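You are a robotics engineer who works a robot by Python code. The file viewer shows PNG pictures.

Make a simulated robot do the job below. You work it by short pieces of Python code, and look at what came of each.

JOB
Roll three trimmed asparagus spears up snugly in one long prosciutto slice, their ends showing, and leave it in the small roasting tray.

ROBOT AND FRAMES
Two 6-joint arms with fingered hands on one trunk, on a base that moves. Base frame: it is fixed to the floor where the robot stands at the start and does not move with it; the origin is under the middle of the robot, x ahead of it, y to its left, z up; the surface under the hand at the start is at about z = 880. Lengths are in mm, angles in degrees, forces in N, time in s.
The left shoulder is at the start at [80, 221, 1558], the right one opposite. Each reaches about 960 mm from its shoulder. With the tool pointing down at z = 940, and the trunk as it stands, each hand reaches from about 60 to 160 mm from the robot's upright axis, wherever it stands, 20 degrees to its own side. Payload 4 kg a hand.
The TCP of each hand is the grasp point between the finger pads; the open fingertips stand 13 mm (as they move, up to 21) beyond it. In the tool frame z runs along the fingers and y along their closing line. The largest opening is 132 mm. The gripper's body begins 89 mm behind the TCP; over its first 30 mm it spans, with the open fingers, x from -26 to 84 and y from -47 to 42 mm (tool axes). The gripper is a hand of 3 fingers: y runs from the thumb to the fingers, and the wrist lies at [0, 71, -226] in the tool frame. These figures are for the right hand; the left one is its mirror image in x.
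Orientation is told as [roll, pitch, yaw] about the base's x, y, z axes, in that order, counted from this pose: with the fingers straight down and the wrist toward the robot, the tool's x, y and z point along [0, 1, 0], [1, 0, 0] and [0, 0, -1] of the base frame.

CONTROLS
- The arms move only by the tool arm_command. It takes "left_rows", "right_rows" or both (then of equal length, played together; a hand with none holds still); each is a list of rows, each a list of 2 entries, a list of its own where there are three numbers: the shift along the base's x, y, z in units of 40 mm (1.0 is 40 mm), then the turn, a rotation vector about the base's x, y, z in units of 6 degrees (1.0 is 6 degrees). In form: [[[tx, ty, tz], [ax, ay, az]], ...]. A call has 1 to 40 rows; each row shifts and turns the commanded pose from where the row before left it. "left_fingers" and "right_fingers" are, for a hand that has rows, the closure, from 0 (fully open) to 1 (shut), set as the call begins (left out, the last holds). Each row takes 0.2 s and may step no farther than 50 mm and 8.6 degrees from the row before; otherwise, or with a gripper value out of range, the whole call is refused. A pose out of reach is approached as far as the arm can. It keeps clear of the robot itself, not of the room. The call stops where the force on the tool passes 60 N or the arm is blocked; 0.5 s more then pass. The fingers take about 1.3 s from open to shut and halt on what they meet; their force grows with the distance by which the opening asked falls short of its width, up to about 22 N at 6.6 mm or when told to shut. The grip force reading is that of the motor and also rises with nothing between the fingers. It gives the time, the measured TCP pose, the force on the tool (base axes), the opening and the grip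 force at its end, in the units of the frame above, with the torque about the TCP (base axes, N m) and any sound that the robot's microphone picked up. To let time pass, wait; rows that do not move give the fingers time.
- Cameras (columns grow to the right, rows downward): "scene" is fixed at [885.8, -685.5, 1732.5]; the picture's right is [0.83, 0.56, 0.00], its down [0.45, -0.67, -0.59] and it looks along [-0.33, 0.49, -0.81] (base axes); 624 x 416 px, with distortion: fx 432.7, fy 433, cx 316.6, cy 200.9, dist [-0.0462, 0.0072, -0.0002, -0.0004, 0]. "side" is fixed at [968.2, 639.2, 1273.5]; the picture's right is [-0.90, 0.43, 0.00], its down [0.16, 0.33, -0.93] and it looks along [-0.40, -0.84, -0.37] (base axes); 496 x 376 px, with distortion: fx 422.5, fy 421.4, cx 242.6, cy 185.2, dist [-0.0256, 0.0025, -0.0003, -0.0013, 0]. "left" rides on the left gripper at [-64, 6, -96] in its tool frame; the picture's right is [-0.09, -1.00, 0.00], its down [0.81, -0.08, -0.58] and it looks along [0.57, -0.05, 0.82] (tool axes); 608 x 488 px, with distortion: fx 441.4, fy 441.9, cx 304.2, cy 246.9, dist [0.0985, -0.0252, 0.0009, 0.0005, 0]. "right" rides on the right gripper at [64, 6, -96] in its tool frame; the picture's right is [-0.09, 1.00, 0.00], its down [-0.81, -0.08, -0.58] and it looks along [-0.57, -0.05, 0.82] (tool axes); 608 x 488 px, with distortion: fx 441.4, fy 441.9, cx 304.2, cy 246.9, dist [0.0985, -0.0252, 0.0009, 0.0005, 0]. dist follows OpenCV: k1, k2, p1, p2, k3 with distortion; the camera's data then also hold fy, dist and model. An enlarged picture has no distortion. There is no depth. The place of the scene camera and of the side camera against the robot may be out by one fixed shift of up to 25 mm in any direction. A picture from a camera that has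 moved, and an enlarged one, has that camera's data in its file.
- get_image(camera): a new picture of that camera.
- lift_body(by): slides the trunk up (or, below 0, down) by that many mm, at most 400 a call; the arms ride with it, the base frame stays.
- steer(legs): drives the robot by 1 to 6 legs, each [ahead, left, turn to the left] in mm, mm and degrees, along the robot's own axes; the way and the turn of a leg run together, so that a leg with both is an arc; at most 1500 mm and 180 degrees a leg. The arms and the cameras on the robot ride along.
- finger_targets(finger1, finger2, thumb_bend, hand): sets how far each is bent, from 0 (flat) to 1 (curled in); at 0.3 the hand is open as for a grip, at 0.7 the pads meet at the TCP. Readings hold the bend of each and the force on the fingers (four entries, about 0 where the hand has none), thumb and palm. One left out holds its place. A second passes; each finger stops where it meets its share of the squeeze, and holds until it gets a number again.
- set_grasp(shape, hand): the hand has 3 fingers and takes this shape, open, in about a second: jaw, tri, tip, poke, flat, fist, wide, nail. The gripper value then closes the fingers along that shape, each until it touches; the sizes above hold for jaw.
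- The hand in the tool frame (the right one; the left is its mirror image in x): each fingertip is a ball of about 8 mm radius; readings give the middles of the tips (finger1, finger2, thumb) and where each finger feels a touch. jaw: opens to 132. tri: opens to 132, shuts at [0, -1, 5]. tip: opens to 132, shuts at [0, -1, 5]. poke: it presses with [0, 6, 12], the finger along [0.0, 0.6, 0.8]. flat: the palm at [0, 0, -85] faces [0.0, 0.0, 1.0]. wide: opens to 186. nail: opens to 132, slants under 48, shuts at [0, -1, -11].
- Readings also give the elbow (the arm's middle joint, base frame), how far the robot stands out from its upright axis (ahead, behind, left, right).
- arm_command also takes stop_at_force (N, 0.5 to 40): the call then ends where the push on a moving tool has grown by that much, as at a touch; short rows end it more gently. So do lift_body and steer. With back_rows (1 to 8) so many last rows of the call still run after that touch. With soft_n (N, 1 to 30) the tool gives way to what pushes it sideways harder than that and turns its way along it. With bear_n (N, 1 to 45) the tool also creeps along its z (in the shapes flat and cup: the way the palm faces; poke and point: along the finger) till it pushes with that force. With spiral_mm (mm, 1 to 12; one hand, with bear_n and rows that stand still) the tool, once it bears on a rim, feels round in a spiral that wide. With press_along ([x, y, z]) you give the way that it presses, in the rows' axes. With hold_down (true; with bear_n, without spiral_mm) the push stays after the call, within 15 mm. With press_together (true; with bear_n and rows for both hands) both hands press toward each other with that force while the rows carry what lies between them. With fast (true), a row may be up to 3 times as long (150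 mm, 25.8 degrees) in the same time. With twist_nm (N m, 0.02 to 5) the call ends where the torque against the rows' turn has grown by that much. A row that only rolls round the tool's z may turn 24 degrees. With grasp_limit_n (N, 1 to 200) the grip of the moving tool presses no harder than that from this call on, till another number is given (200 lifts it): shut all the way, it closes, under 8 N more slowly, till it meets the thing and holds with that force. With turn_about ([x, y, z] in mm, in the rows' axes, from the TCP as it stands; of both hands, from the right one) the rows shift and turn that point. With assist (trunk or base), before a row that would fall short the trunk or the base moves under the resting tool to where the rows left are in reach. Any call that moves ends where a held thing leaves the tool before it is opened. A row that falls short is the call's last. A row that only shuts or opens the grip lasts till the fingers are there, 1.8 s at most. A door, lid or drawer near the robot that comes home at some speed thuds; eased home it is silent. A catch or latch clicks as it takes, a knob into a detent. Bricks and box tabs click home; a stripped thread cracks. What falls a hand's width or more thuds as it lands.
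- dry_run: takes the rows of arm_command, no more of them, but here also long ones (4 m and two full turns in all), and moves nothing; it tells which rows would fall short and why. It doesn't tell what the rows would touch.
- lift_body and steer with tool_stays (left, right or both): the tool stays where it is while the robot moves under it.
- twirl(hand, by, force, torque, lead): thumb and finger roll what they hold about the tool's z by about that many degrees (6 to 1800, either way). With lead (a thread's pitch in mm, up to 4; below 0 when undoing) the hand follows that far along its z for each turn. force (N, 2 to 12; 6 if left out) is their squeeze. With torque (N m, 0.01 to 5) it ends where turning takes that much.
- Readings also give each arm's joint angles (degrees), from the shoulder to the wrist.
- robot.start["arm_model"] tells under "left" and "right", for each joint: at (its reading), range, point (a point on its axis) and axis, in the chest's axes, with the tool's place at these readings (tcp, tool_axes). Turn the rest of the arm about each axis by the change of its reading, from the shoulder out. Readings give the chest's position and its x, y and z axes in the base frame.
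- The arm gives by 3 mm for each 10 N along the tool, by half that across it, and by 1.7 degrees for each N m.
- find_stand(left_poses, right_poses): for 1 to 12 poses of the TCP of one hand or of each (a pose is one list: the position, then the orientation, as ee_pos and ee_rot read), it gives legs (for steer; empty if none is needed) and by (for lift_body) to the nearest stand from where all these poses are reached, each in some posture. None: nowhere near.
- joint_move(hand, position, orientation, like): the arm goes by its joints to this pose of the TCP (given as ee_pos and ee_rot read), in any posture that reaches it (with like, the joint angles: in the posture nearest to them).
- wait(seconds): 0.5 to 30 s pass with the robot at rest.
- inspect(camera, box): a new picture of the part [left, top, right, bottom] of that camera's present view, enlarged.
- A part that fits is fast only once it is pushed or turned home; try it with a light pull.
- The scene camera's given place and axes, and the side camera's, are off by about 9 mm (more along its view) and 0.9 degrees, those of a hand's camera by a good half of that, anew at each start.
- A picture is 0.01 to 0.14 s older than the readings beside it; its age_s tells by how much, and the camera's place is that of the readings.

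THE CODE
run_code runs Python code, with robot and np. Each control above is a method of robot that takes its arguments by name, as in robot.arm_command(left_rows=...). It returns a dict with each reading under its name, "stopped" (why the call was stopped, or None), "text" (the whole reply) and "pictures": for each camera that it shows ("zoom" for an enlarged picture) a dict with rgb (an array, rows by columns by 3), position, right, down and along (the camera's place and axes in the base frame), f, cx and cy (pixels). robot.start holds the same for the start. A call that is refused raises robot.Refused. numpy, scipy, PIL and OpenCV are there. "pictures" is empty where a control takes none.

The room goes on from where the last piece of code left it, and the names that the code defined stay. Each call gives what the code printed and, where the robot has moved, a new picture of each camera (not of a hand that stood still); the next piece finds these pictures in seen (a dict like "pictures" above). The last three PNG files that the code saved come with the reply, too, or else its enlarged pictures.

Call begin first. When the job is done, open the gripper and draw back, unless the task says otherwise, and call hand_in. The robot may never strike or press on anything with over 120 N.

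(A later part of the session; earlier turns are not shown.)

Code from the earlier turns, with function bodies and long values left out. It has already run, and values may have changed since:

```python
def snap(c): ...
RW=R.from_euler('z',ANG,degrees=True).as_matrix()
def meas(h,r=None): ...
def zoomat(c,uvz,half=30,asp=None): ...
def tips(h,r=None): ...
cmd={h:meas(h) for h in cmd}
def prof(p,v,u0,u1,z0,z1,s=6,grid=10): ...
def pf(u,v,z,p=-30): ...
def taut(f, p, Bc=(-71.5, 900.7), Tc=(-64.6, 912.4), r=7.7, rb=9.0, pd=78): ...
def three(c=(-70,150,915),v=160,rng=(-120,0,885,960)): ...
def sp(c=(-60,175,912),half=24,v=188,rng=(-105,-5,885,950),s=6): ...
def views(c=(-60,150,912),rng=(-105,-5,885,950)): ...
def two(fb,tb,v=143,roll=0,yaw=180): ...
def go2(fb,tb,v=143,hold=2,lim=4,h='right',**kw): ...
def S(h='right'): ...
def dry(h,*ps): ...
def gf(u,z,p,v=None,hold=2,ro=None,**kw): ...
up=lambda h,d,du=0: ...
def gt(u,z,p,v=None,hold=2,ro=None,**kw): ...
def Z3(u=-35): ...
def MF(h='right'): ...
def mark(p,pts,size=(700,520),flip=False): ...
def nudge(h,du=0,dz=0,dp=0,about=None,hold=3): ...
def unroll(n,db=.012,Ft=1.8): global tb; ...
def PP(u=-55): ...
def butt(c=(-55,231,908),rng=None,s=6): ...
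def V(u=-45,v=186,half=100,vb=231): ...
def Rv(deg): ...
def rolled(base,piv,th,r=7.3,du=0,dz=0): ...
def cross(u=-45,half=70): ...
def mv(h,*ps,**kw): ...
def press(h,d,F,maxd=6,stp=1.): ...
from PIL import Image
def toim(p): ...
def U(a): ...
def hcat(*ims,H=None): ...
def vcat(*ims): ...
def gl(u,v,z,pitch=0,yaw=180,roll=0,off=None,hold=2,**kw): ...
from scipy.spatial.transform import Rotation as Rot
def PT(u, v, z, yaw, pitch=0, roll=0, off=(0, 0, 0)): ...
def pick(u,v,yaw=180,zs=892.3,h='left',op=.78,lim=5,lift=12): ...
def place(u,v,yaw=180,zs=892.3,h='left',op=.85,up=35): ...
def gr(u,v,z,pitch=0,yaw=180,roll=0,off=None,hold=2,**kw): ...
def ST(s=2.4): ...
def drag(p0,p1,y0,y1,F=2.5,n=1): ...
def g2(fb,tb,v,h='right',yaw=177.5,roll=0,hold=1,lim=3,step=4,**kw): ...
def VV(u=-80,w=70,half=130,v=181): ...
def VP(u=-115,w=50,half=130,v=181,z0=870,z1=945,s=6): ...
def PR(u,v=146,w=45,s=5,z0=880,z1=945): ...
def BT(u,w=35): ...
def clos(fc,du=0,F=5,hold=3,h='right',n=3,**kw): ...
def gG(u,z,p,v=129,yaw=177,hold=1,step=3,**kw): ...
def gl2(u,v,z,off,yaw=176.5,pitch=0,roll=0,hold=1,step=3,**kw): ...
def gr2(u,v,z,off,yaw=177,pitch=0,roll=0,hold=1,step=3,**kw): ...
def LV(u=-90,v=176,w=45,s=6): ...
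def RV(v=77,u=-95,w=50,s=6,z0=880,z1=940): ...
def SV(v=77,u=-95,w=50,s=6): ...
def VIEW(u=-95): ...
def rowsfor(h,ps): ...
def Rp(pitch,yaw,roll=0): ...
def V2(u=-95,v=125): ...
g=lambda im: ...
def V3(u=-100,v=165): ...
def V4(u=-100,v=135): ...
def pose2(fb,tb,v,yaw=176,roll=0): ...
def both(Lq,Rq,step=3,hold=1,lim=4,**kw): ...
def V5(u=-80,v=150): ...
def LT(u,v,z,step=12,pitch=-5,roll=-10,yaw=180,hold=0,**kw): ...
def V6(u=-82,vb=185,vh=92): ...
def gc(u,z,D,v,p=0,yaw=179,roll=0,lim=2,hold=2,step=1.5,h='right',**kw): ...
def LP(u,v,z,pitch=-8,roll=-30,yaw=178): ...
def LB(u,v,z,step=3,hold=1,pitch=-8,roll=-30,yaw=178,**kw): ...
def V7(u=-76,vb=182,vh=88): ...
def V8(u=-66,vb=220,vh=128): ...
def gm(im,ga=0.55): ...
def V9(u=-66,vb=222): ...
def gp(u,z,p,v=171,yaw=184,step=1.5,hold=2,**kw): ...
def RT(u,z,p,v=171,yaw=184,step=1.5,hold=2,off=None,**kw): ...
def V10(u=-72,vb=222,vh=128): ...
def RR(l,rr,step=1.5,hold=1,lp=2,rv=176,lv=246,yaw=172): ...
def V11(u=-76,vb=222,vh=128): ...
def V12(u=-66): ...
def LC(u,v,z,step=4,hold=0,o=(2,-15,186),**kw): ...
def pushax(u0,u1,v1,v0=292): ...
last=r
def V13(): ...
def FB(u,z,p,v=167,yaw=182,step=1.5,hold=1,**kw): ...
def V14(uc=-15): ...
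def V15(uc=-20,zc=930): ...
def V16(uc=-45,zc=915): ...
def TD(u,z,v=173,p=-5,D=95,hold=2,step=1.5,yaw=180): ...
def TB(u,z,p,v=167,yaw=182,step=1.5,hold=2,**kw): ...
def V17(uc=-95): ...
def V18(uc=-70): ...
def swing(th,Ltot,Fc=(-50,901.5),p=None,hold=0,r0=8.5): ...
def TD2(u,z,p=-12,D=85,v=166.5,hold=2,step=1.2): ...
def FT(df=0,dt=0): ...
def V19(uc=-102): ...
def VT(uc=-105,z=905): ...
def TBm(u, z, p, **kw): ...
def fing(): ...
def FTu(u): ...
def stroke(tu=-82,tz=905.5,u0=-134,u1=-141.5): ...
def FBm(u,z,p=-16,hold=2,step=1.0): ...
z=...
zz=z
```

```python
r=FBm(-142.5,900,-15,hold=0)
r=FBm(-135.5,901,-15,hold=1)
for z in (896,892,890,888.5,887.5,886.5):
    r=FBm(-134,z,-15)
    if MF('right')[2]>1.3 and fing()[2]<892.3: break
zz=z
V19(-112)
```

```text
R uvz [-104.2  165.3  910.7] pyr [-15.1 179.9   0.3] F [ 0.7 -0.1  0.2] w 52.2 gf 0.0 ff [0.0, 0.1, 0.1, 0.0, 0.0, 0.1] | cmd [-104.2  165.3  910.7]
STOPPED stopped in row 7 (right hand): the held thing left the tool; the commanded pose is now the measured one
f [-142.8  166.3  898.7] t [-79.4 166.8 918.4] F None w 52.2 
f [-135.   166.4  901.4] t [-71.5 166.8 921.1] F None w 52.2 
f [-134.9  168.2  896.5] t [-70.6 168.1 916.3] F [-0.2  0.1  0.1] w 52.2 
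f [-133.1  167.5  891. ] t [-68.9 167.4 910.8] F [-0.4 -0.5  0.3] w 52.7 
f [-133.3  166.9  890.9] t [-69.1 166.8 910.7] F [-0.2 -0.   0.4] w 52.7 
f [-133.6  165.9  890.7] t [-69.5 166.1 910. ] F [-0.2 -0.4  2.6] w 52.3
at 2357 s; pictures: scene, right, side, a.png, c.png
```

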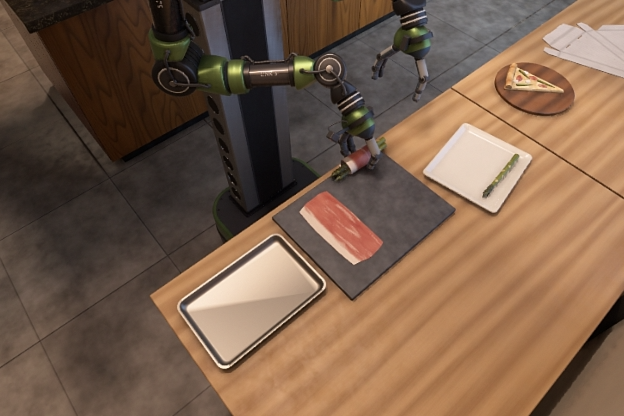

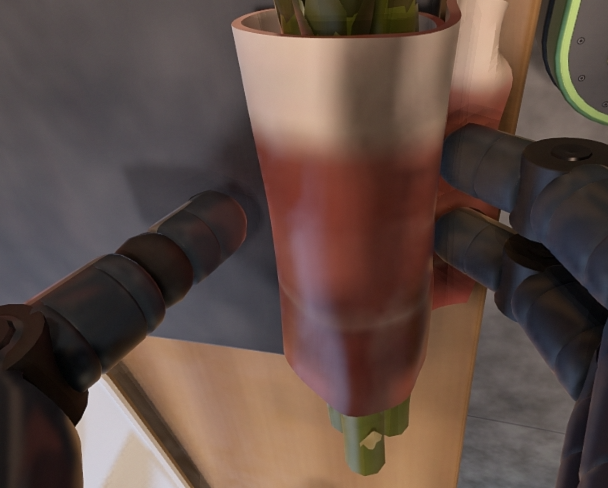

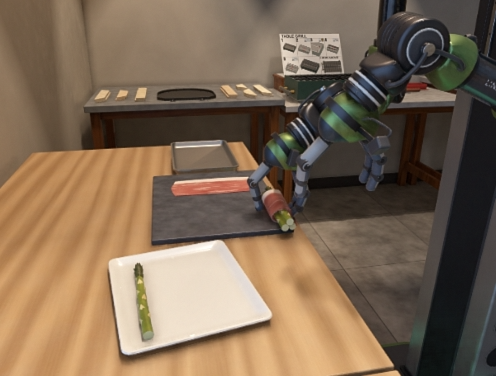

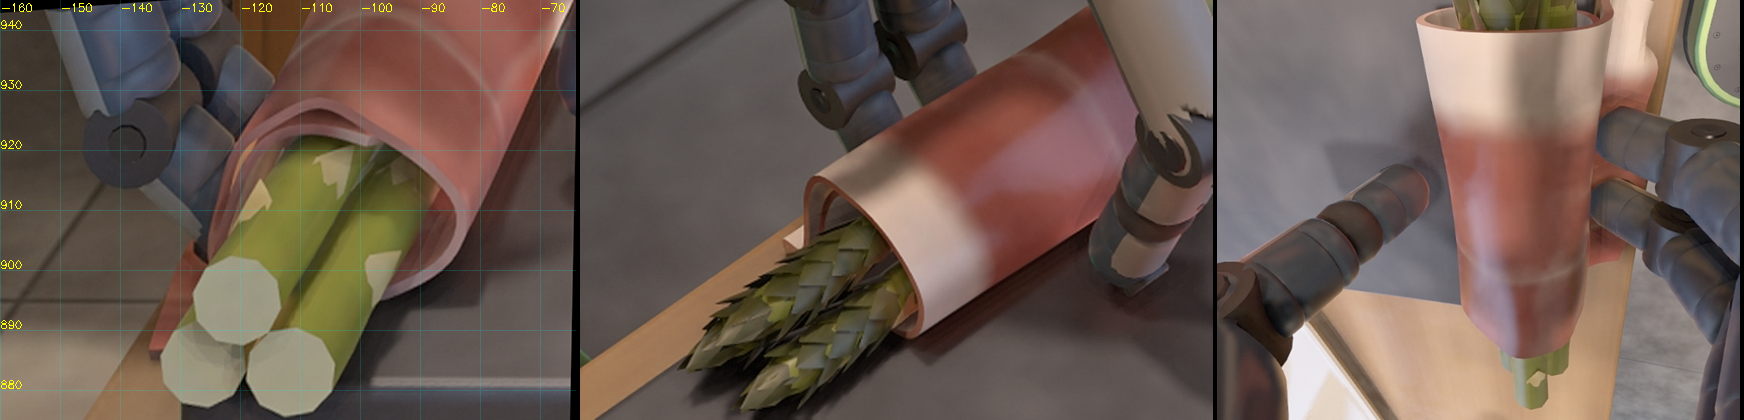

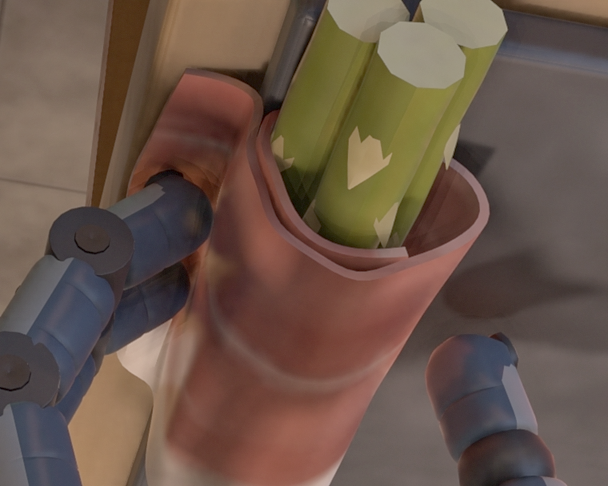

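```python
def wipe(z0=896.5,ut=-130):
    FBm(-137,893,-15,hold=0); FBm(-137.5,900,-15,hold=0)
    FBm(-135,z0,-15,hold=1)
    u=-135
    for k in range(6):
        u+=1.3
        FBm(u,z0,-15)
        if MF('right')[0]<-0.9 or fing()[0]>ut: break
    for z in (893.5,891,889,887.5):
        FBm(u,z,-15)
        if fing()[2]<891.6 and MF('right')[2]>1.3: break
wipe()
V19(-112)
```

```text
f [-136.8  166.9  892.4] t [-72.3 167.1 912.7] F None w 52.5 
f [-136.4  168.3  900.5] t [-72.  168.4 920.8] F None w 52.5 
f [-134.   166.3  897.5] t [-69.6 166.5 917.8] F None w 52.5 
f [-133.   167.6  896.7] t [-68.6 167.8 917. ] F [-0.1 -0.3 -0. ] w 52.5 
f [-133.5  168.9  897.1] t [-69.  169.  917.4] F [-0.8  0.   0.6] w 52.6 
f [-132.1  167.9  896.4] t [-66.8 167.7 917. ] F [-0.8  0.6  0.3] w 53.0 
f [-132.4  168.2  897.8] t [-66.6 168.3 918.1] F [-2.6  0.   1. ] w 54.3 
f [-130.8  168.5  896.9] t [-64.3 168.5 916.5] F [-3.8  0.2  5. ] w 54.4 
f [-133.3  167.3  894.3] t [-66.9 167.3 913.9] F [-4.   0.3  3.8] w 55.1 
f [-133.2  166.2  890.8] t [-65.8 166.3 911.3] F [-4.9  0.1  3.2] w 55.5
at 2369 s; pictures: scene, right, side, a.png, c.png
```

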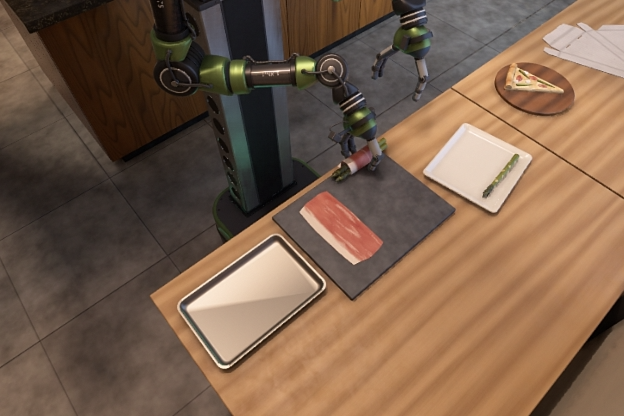

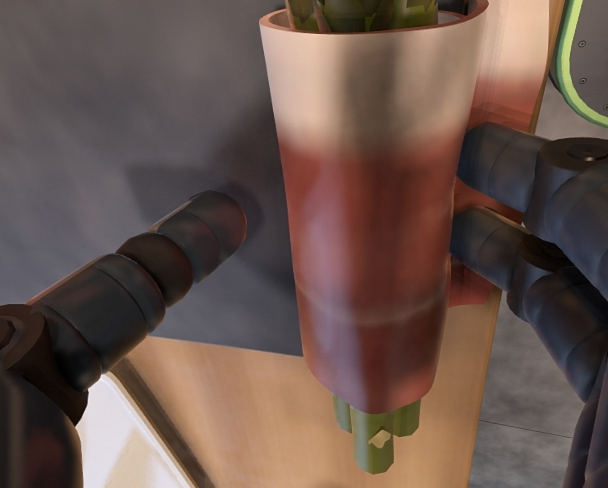

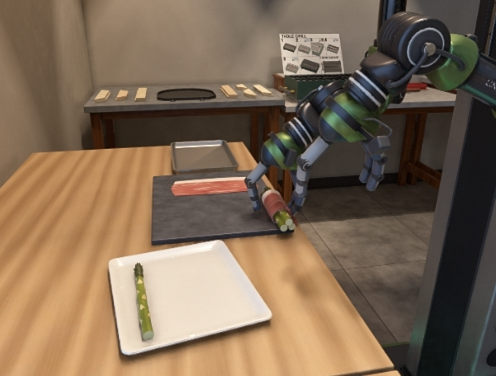

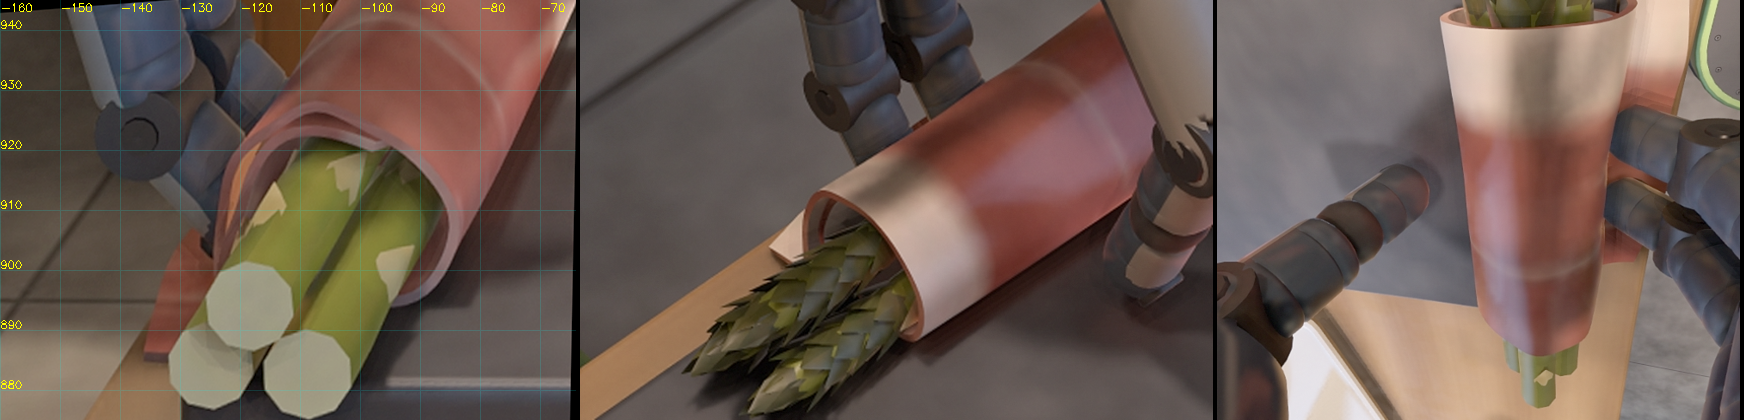

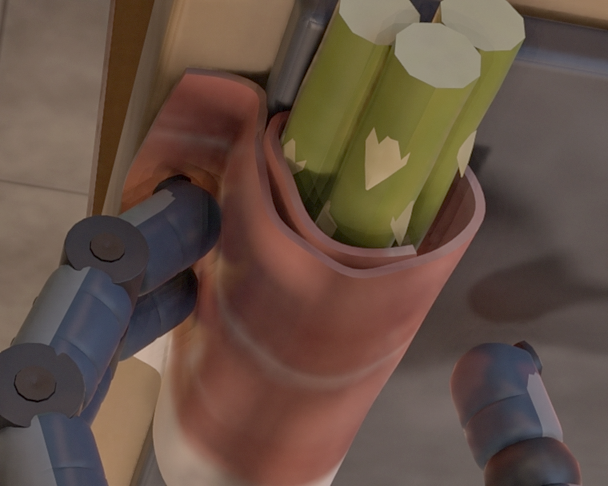

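```python
r=FBm(fing()[0]+1.0,889.5,-13.5)
for k in range(4):
    t=tips('right')[2]
    if t[0]<-79: break
    FT(0,min(0.06,(t[0]+80.5)/130.))
V19(-110);VT(-105,905)
```

```text
f [-133.1  167.1  891.3] t [-65.2 167.5 910.1] F [-2.7 -0.7  1. ] w 55.4 
FT [0.47, 0.47, 0.66] f [-132.1  167.3  892. ] t [-71.3 167.  906.2] g 0.1
FT [0.47, 0.47, 0.69] f [-133.6  167.3  891.6] t [-79.3 166.4 906.7] g 0.1
at 2373 s; pictures: scene, right, side, a.png, c.png, b.png
```

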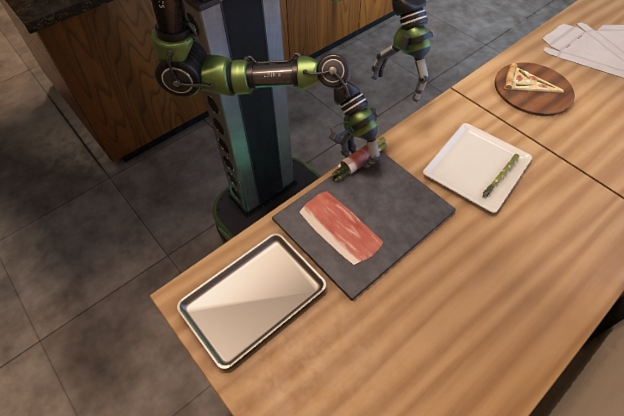

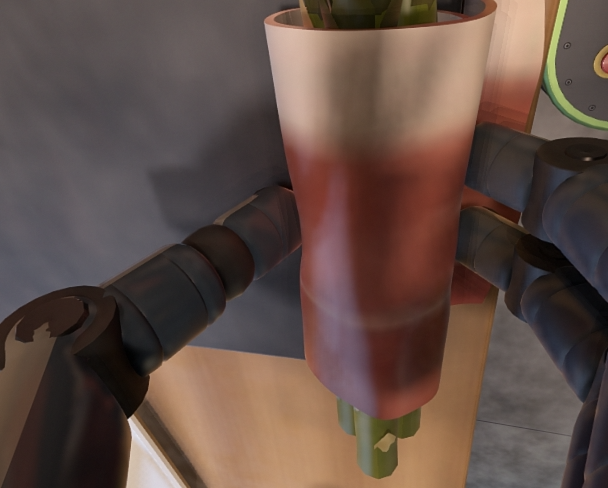

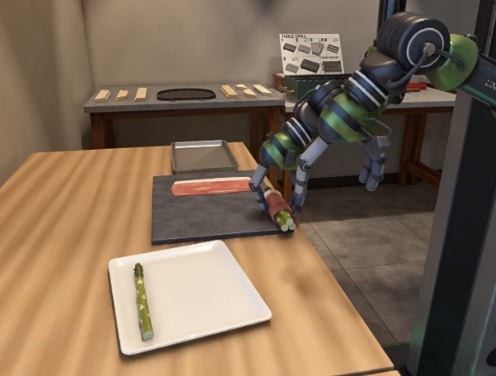

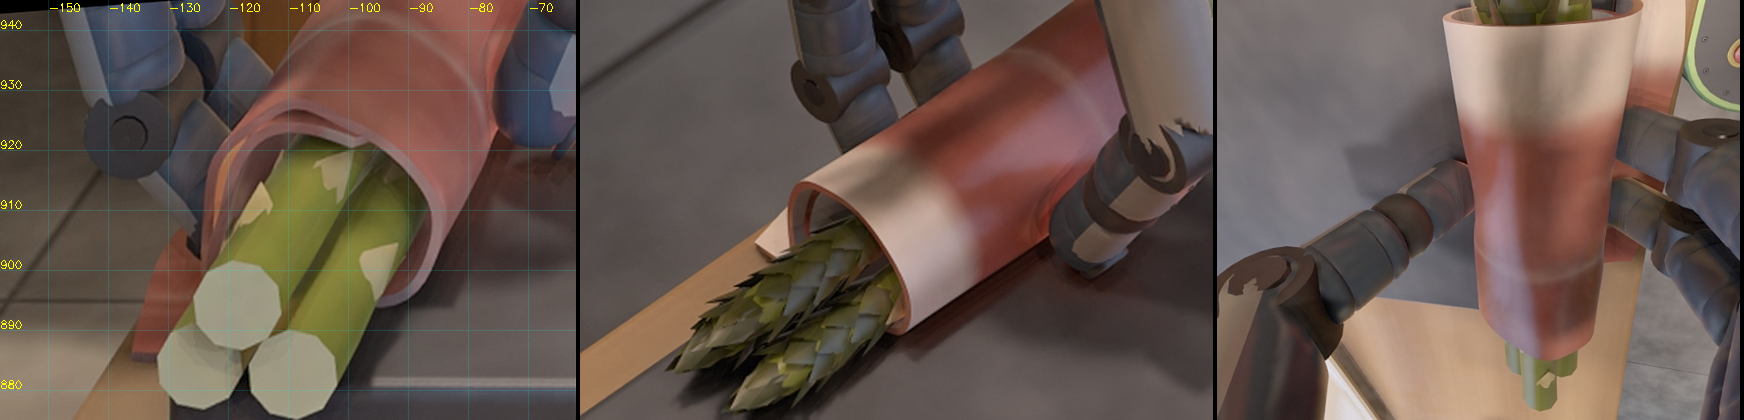

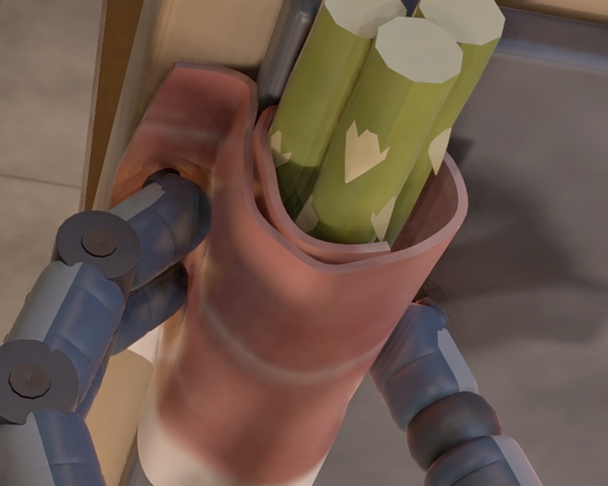

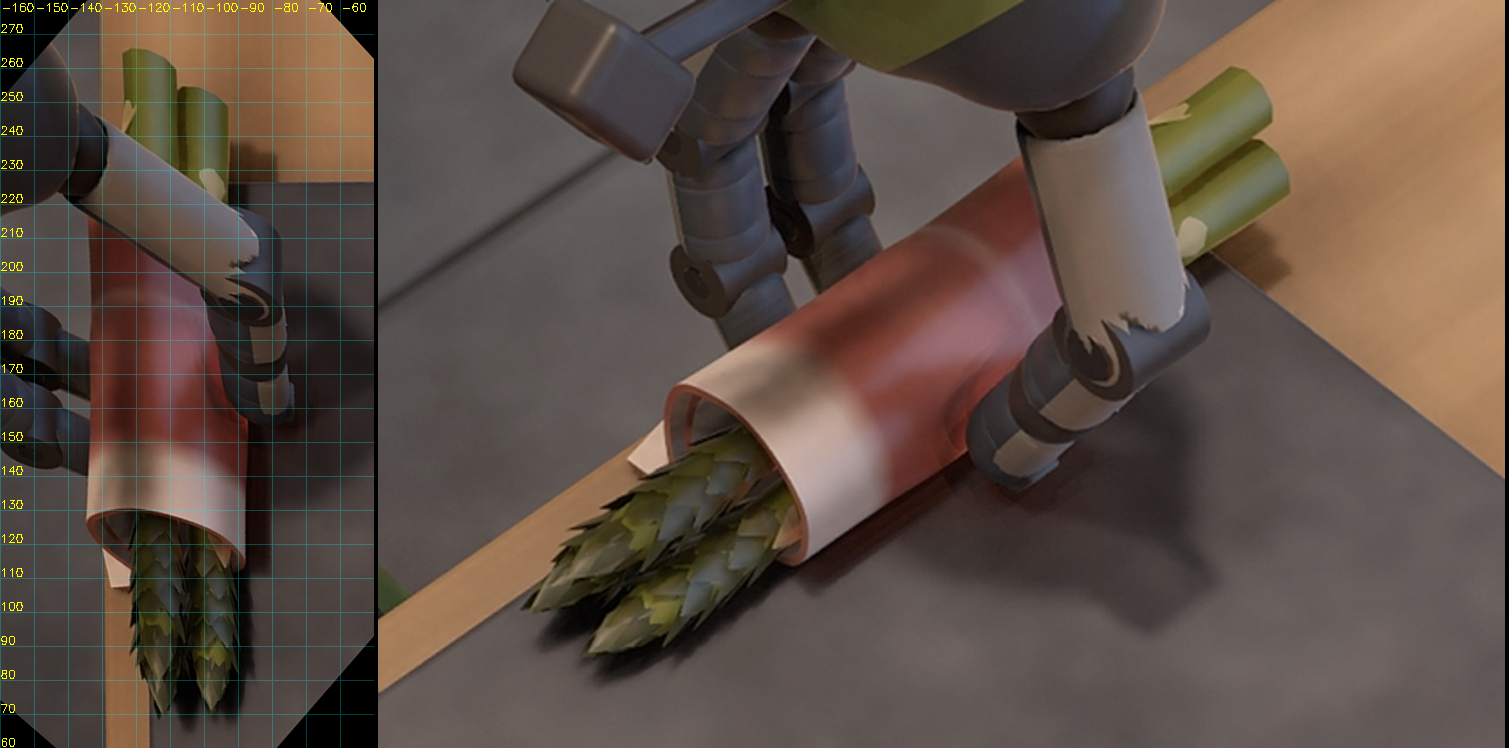

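```python
def pitch_now():
    p_,R_=meas('right',last); z=R_[:,2]@RW
    return np.degrees(np.arctan2(z[0],-z[2]))
print(pitch_now())
t0=tips('right')[2].copy()
def fz(zt,hold=2,tu=-79.0,tz=906.0):
    t=tips('right');f=t[:2].mean(0);D=np.hypot(t[2][0]-f[0],t[2][2]-f[2])
    a_now=np.degrees(np.arcsin((f[2]-t[2][2])/D));a_t=np.degrees(np.arcsin((zt-tz)/D))
    pn=-pitch_now()
    return TB(tu,tz,pn+(a_t-a_now),v=166.5,yaw=180,step=1.0,hold=hold)
FT(-0.025)
print(-pitch_now())
r=fz(896.5)
FT(0.05)
print(np.round(np.array(last['right_ft_force'])@RW,1))
```

```text
13.300940965498938
FT [0.45, 0.45, 0.73] f [-133.7  166.4  891.4] t [-79.4 166.1 907.1] g 0.1
-13.400319890381425
f [-134.9  168.9  897.8] t [-78.7 168.3 907.4] F [-0.3  0.  -0.2] ff [0. 0. 0.] 
FT [0.47, 0.47, 0.73] f [-131.4  168.6  898.6] t [-79.1 168.4 907.7] g 0.0
[-1.5 -0.3  0.1]
at 2376 s; pictures: scene, right, side
```

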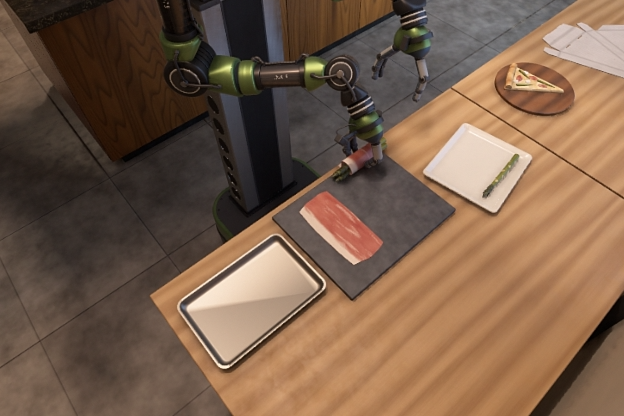

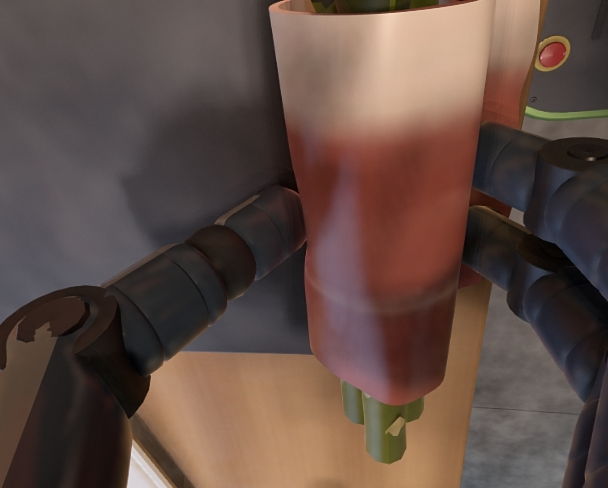

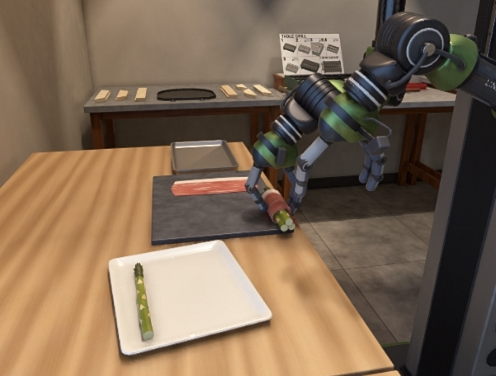

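```python
for zt in (895,892.5,890.5):
    r=fz(zt,tu=-79.5)
    if MF('right')[0]<-4.5: break
V19(-110)
```

```text
f [-130.9  168.7  896.9] t [-79.7 168.1 908.1] F [-2.1 -0.4  1.4] ff [0. 0. 0.] 
f [-131.1  169.2  895.4] t [-80.3 168.5 908.5] F [-3.3  0.5  3.3] ff [0. 0. 0.] 
f [-131.9  168.8  894.2] t [-80.9 168.9 908.6] F [-4.6 -0.1  4.4] ff [0.  0.1 0. ]
at 2379 s; pictures: scene, right, side, a.png, c.png
```

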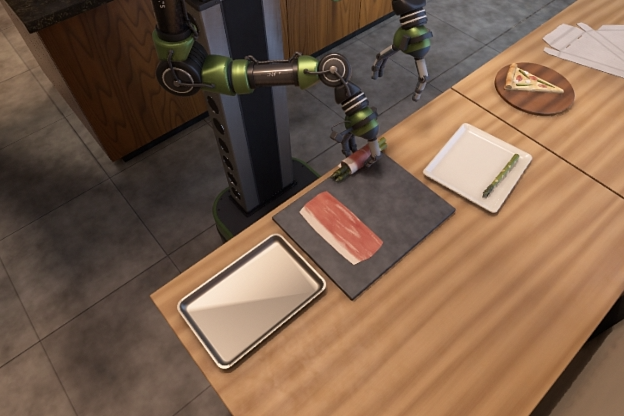

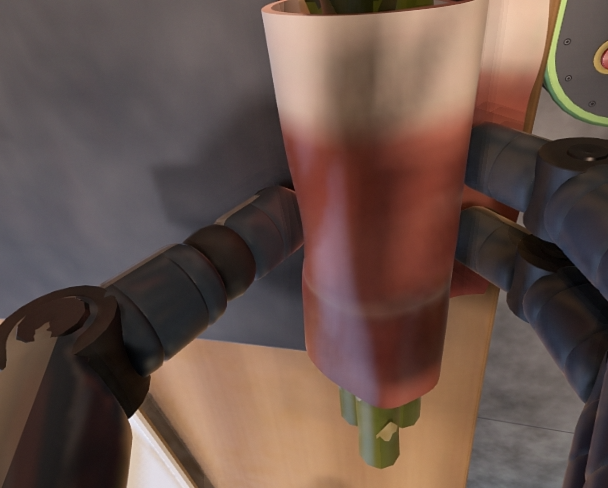

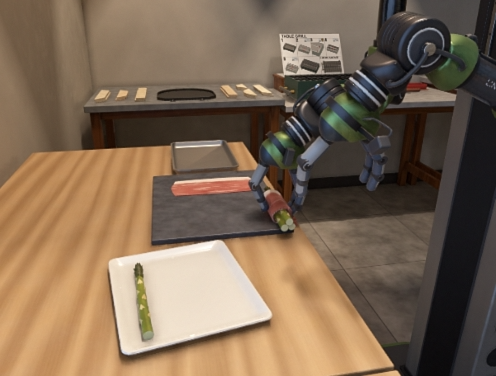

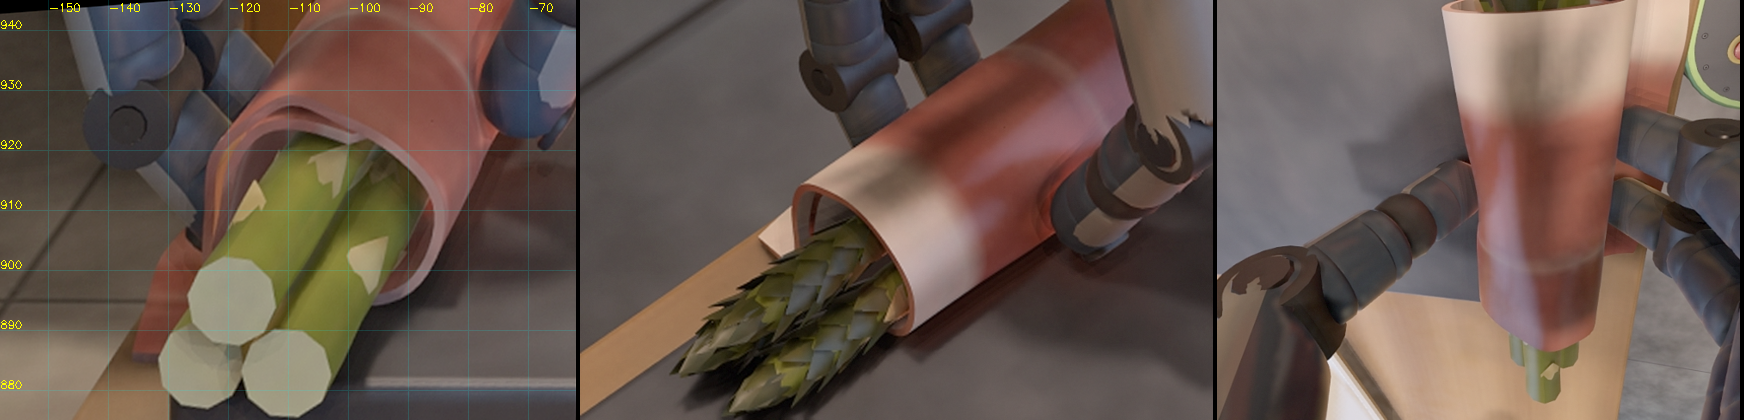

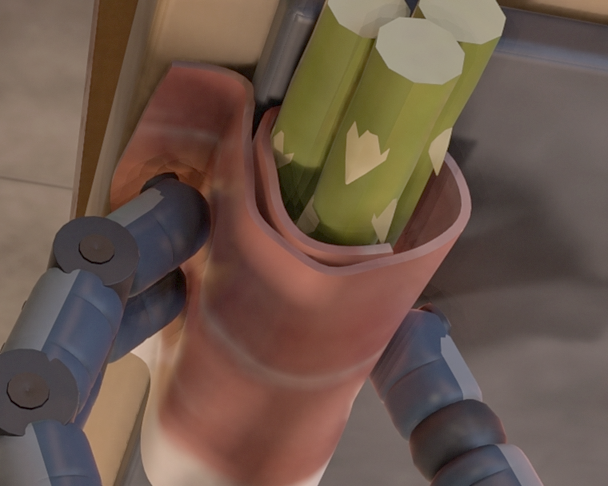

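```python
def ROT(dp,about='f',du=0,dz=0,dv=0,step=1.0,hold=2,**kw):
    c,Rc=cmd['right'];ft=np.array(last['right_fingertips'])
    o={'f':ft[:2].mean(0),'t':ft[2],'m':(ft[:2].mean(0)+ft[2])/2}[about]
    pt=c+Rc@o
    Rn=Rot.from_rotvec(RW[:,1]*np.radians(dp)).as_matrix()@Rc
    pn=pt+RW@np.array([du,dv,dz])-Rn@o
    r=mv('right',(pn,Rn),step=step,hold=hold,quiet=True,**kw)
    t=tips('right');print('f',t[:2].mean(0).round(1),'t',t[2].round(1),'p %.1f'%-pitch_now(),'F',MF('right'),'g',r['right_finger_force'],'w',r['right_width'],(r['stopped'] or '')[:40]);return r
print(last['right_fingertips'],last['right_bend'],-pitch_now())
FT(0,-0.025)
r=ROT(4.5,'f',du=-1.2,dz=0.8)
V19(-110)
```

```text
[[12.2, 45.5, 4.6], [-11.5, 46.0, 4.5], [0.3, -7.2, 2.2]] [0.47, 0.47, 0.73] -13.199999999999994
FT [0.47, 0.47, 0.7] f [-131.9  168.8  894.1] t [-79.5 169.4 907.3] g 0.0
f [-132.   167.4  893.4] t [-79.4 167.5 903.2] p -9.0 F [-2.9  0.3  2.2] g 0.0 w 40.7
at 2381 s; pictures: scene, right, side, a.png, c.png
```

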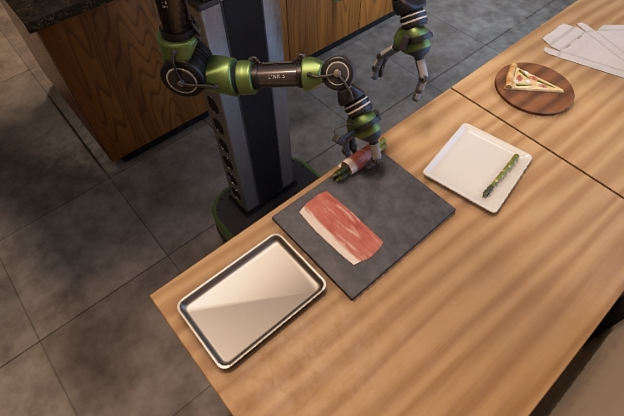

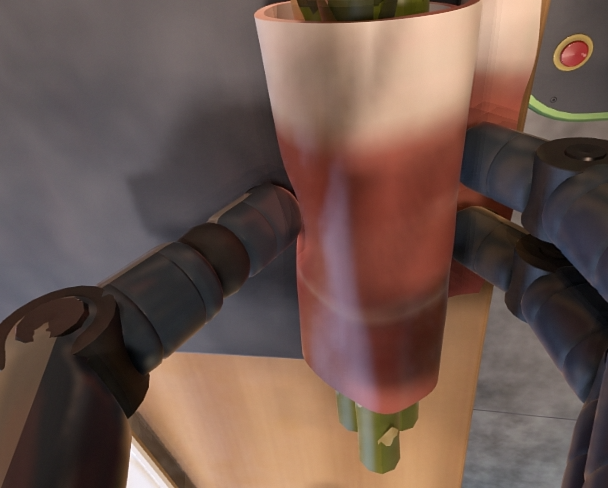

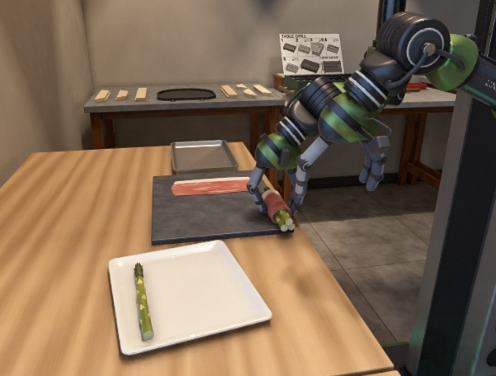

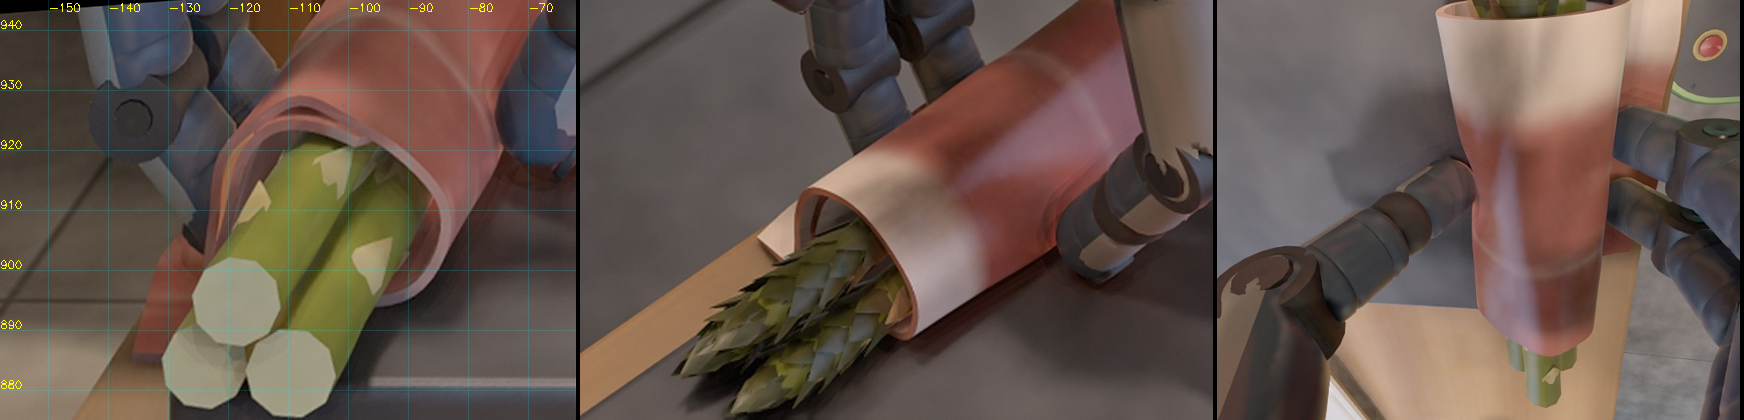

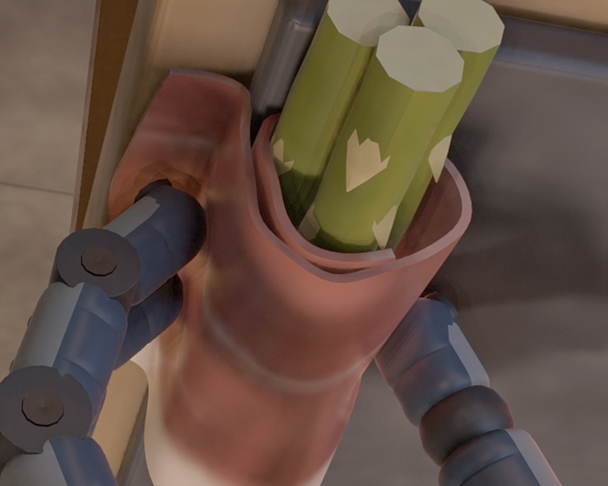

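```python
r=ROT(0,'f',hold=1,grasp_limit_n=4)
tb=last['right_bend'][2]
for k in range(4):
    tb+=0.025
    r=robot.finger_targets(hand='right',thumb_bend=tb); last.update(r)
    t=tips('right');print(round(tb,3),r['right_bend'],t[:2].mean(0).round(1),t[2].round(1),'g',r['right_finger_force'],np.round(np.array(r['right_ft_force'])@RW,1))
    if r['right_finger_force']>2.5: break
V19(-110)
```

```text
f [-132.5  167.3  893. ] t [-79.4 167.5 903.2] p -9.1 F [-3.   0.6  1.6] g 0.0 w 40.7 
0.725 [0.47, 0.47, 0.72] [-132.4  167.3  892.9] [-80.4 167.3 903.7] g 0.0 [-2.3  0.6  1.4]
0.75 [0.47, 0.47, 0.73] [-132.5  167.3  893.1] [-82.8 167.8 904.3] g 0.1 [-1.9  0.9  1.2]
0.775 [0.47, 0.47, 0.75] [-131.7  168.9  893. ] [-84.9 168.4 904.1] g 0.0 [-1.5  0.3  1.2]
0.8 [0.47, 0.47, 0.78] [-132.5  168.5  892.5] [-86.8 169.  906.2] g 0.0 [-1.1  0.9  0.3]
at 2385 s; pictures: scene, right, side, a.png, c.png
```

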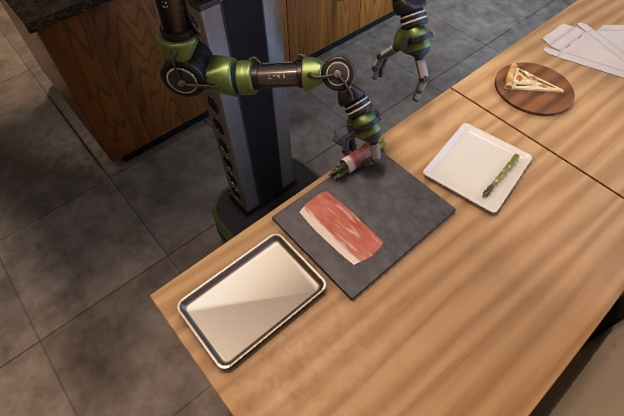

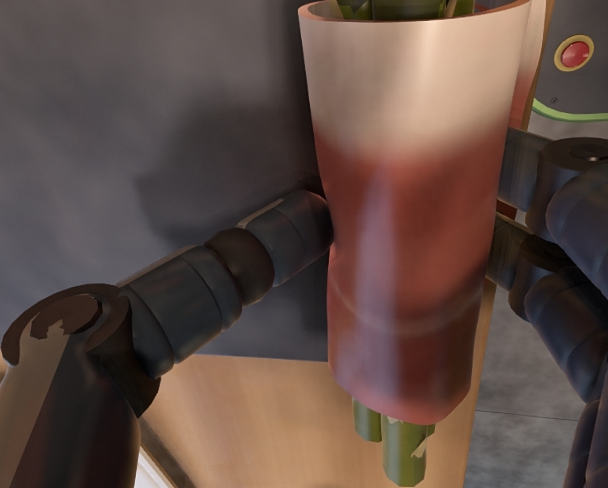

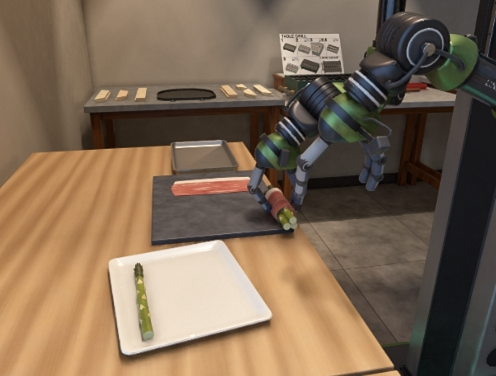

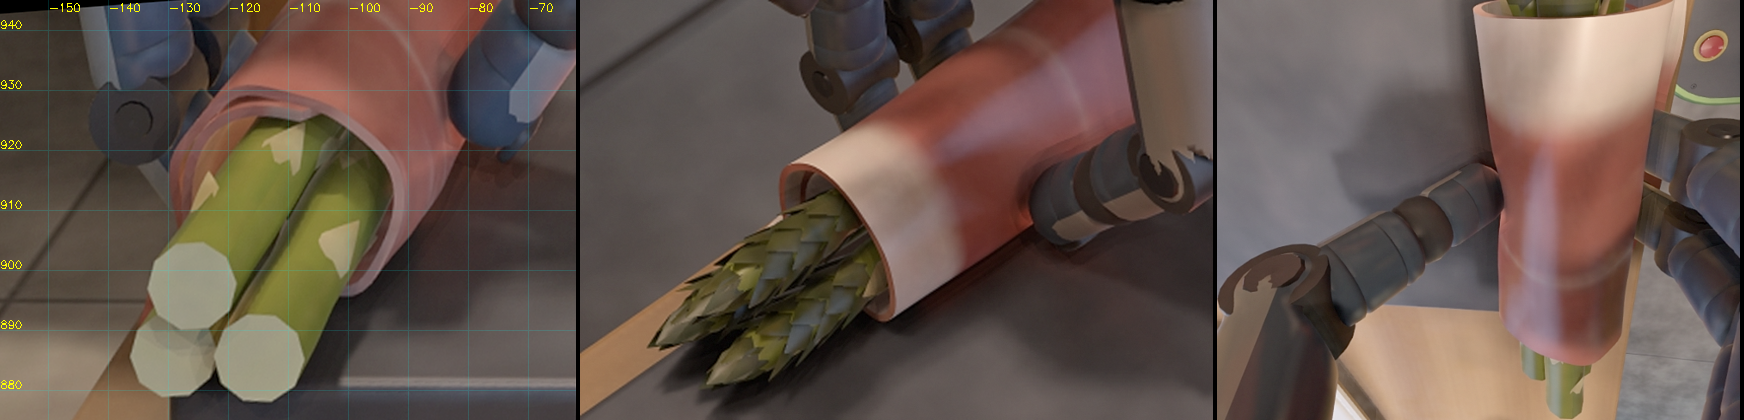

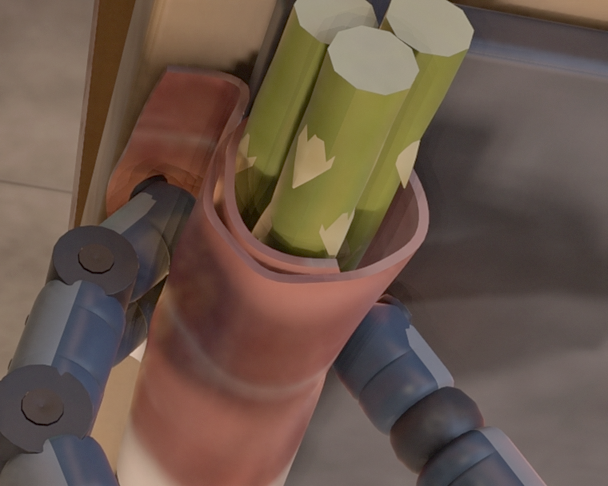

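```python
print(last['right_fingertips'],last['right_finger forces'],[ (k,last[k]) for k in last if 'touch' in k])
r=ROT(0,'f',dz=6,du=0,hold=4)
print(last['right_fingertips'],last['right_bend'])
V19(-110)
```

```text
[[12.4, 47.2, 5.5], [-11.5, 46.7, 5.1], [-0.3, -0.3, -1.0]] [0.1, 0.1, 0.0, 0.1, 0.1, 0.0] []
f [-133.6  167.4  897.3] t [-89.2 168.1 910.3] p -9.2 F [-0.9  0.3 -1.3] g 0.1 w 33.3 
[[12.4, 47.2, 5.5], [-11.5, 46.7, 5.1], [-0.4, 1.0, -0.5]] [0.46, 0.46, 0.78]
at 2387 s; pictures: scene, right, side, a.png, c.png
```

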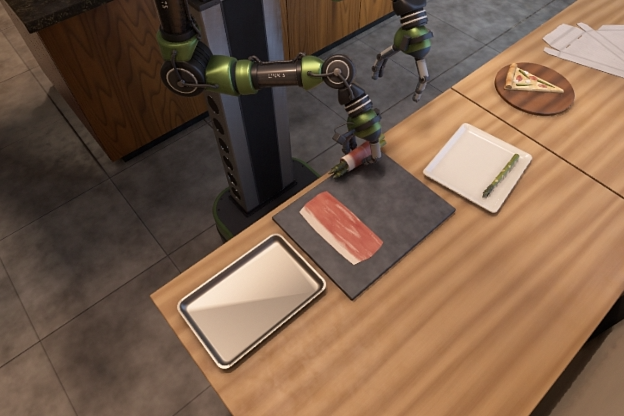

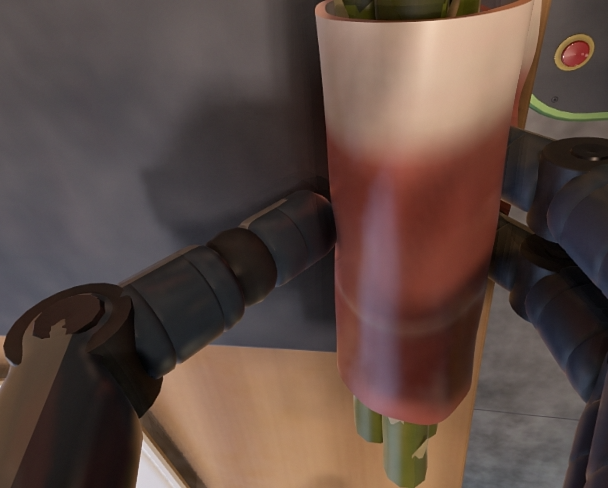

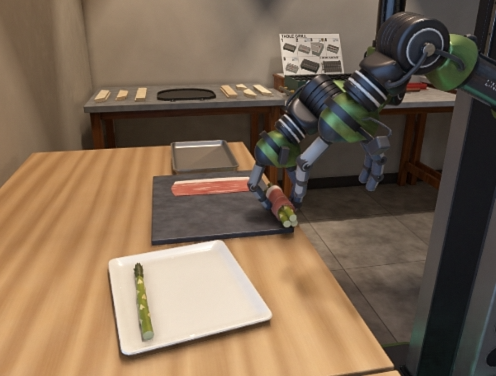

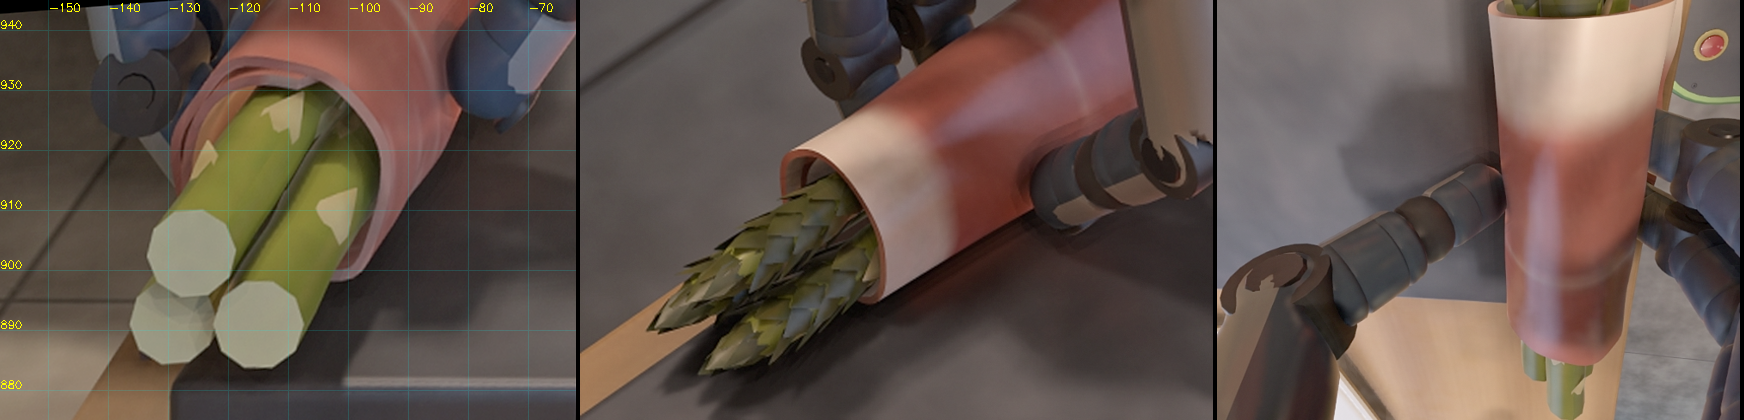

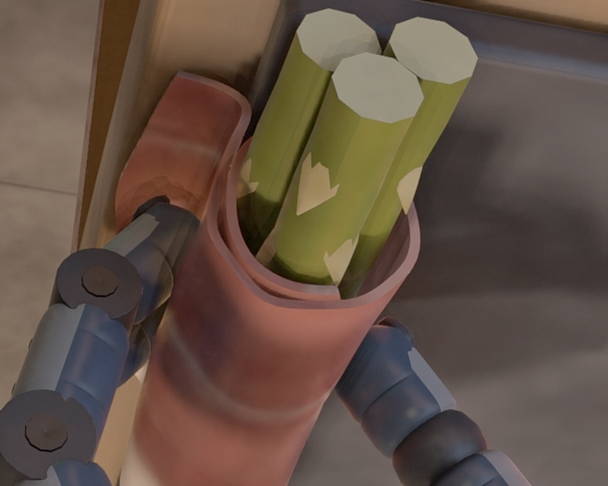

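```python
im0=snap('right')['rgb'].copy()
r=ROT(0,'f',dz=14,du=2,step=1.5,hold=0)
r=ROT(8,'m',dz=8,du=30,step=2,hold=2)
r=robot.wait(seconds=4); last.update(r); print(MF('right'),last['right_fingertips'])
im1=snap('right')['rgb'].copy()
hcat(gm(im0,.7),gm(im1,.7),H=488).save('b.png')
def V20(uc,zc,vc=168):
    b_=zoomat('side',(uc,vc+55,zc),32); c_=zoomat('scene',(uc,vc-25,zc-5),32)
    hcat(prof(b_,vc+50,uc-50,uc+50,zc-55,zc+30,s=5),gm(c_['rgb'],.8),gm(snap('right')['rgb'],.7),H=420).save('a.png')
V20(-78,935)
Image.fromarray(gm(zoomat('left',(-80,195,925),100)['rgb'],.65)).save('c.png')
```

```text
f [-129.5  166.7  911.2] t [-85.  167.4 924.2] p -9.2 F None g 0.1 w 33.1 
f [-101.5  168.6  924.1] t [-55.6 169.4 930.7] p -1.0 F [ 0.2  0.1 -0.8] g 0.1 w 33.1 
[-0.1  0.1 -0.9] [[12.4, 47.2, 5.5], [-11.5, 46.7, 5.1], [-0.4, 1.0, -0.5]]
at 2397 s; pictures: scene, right, side, b.png, a.png, c.png
```

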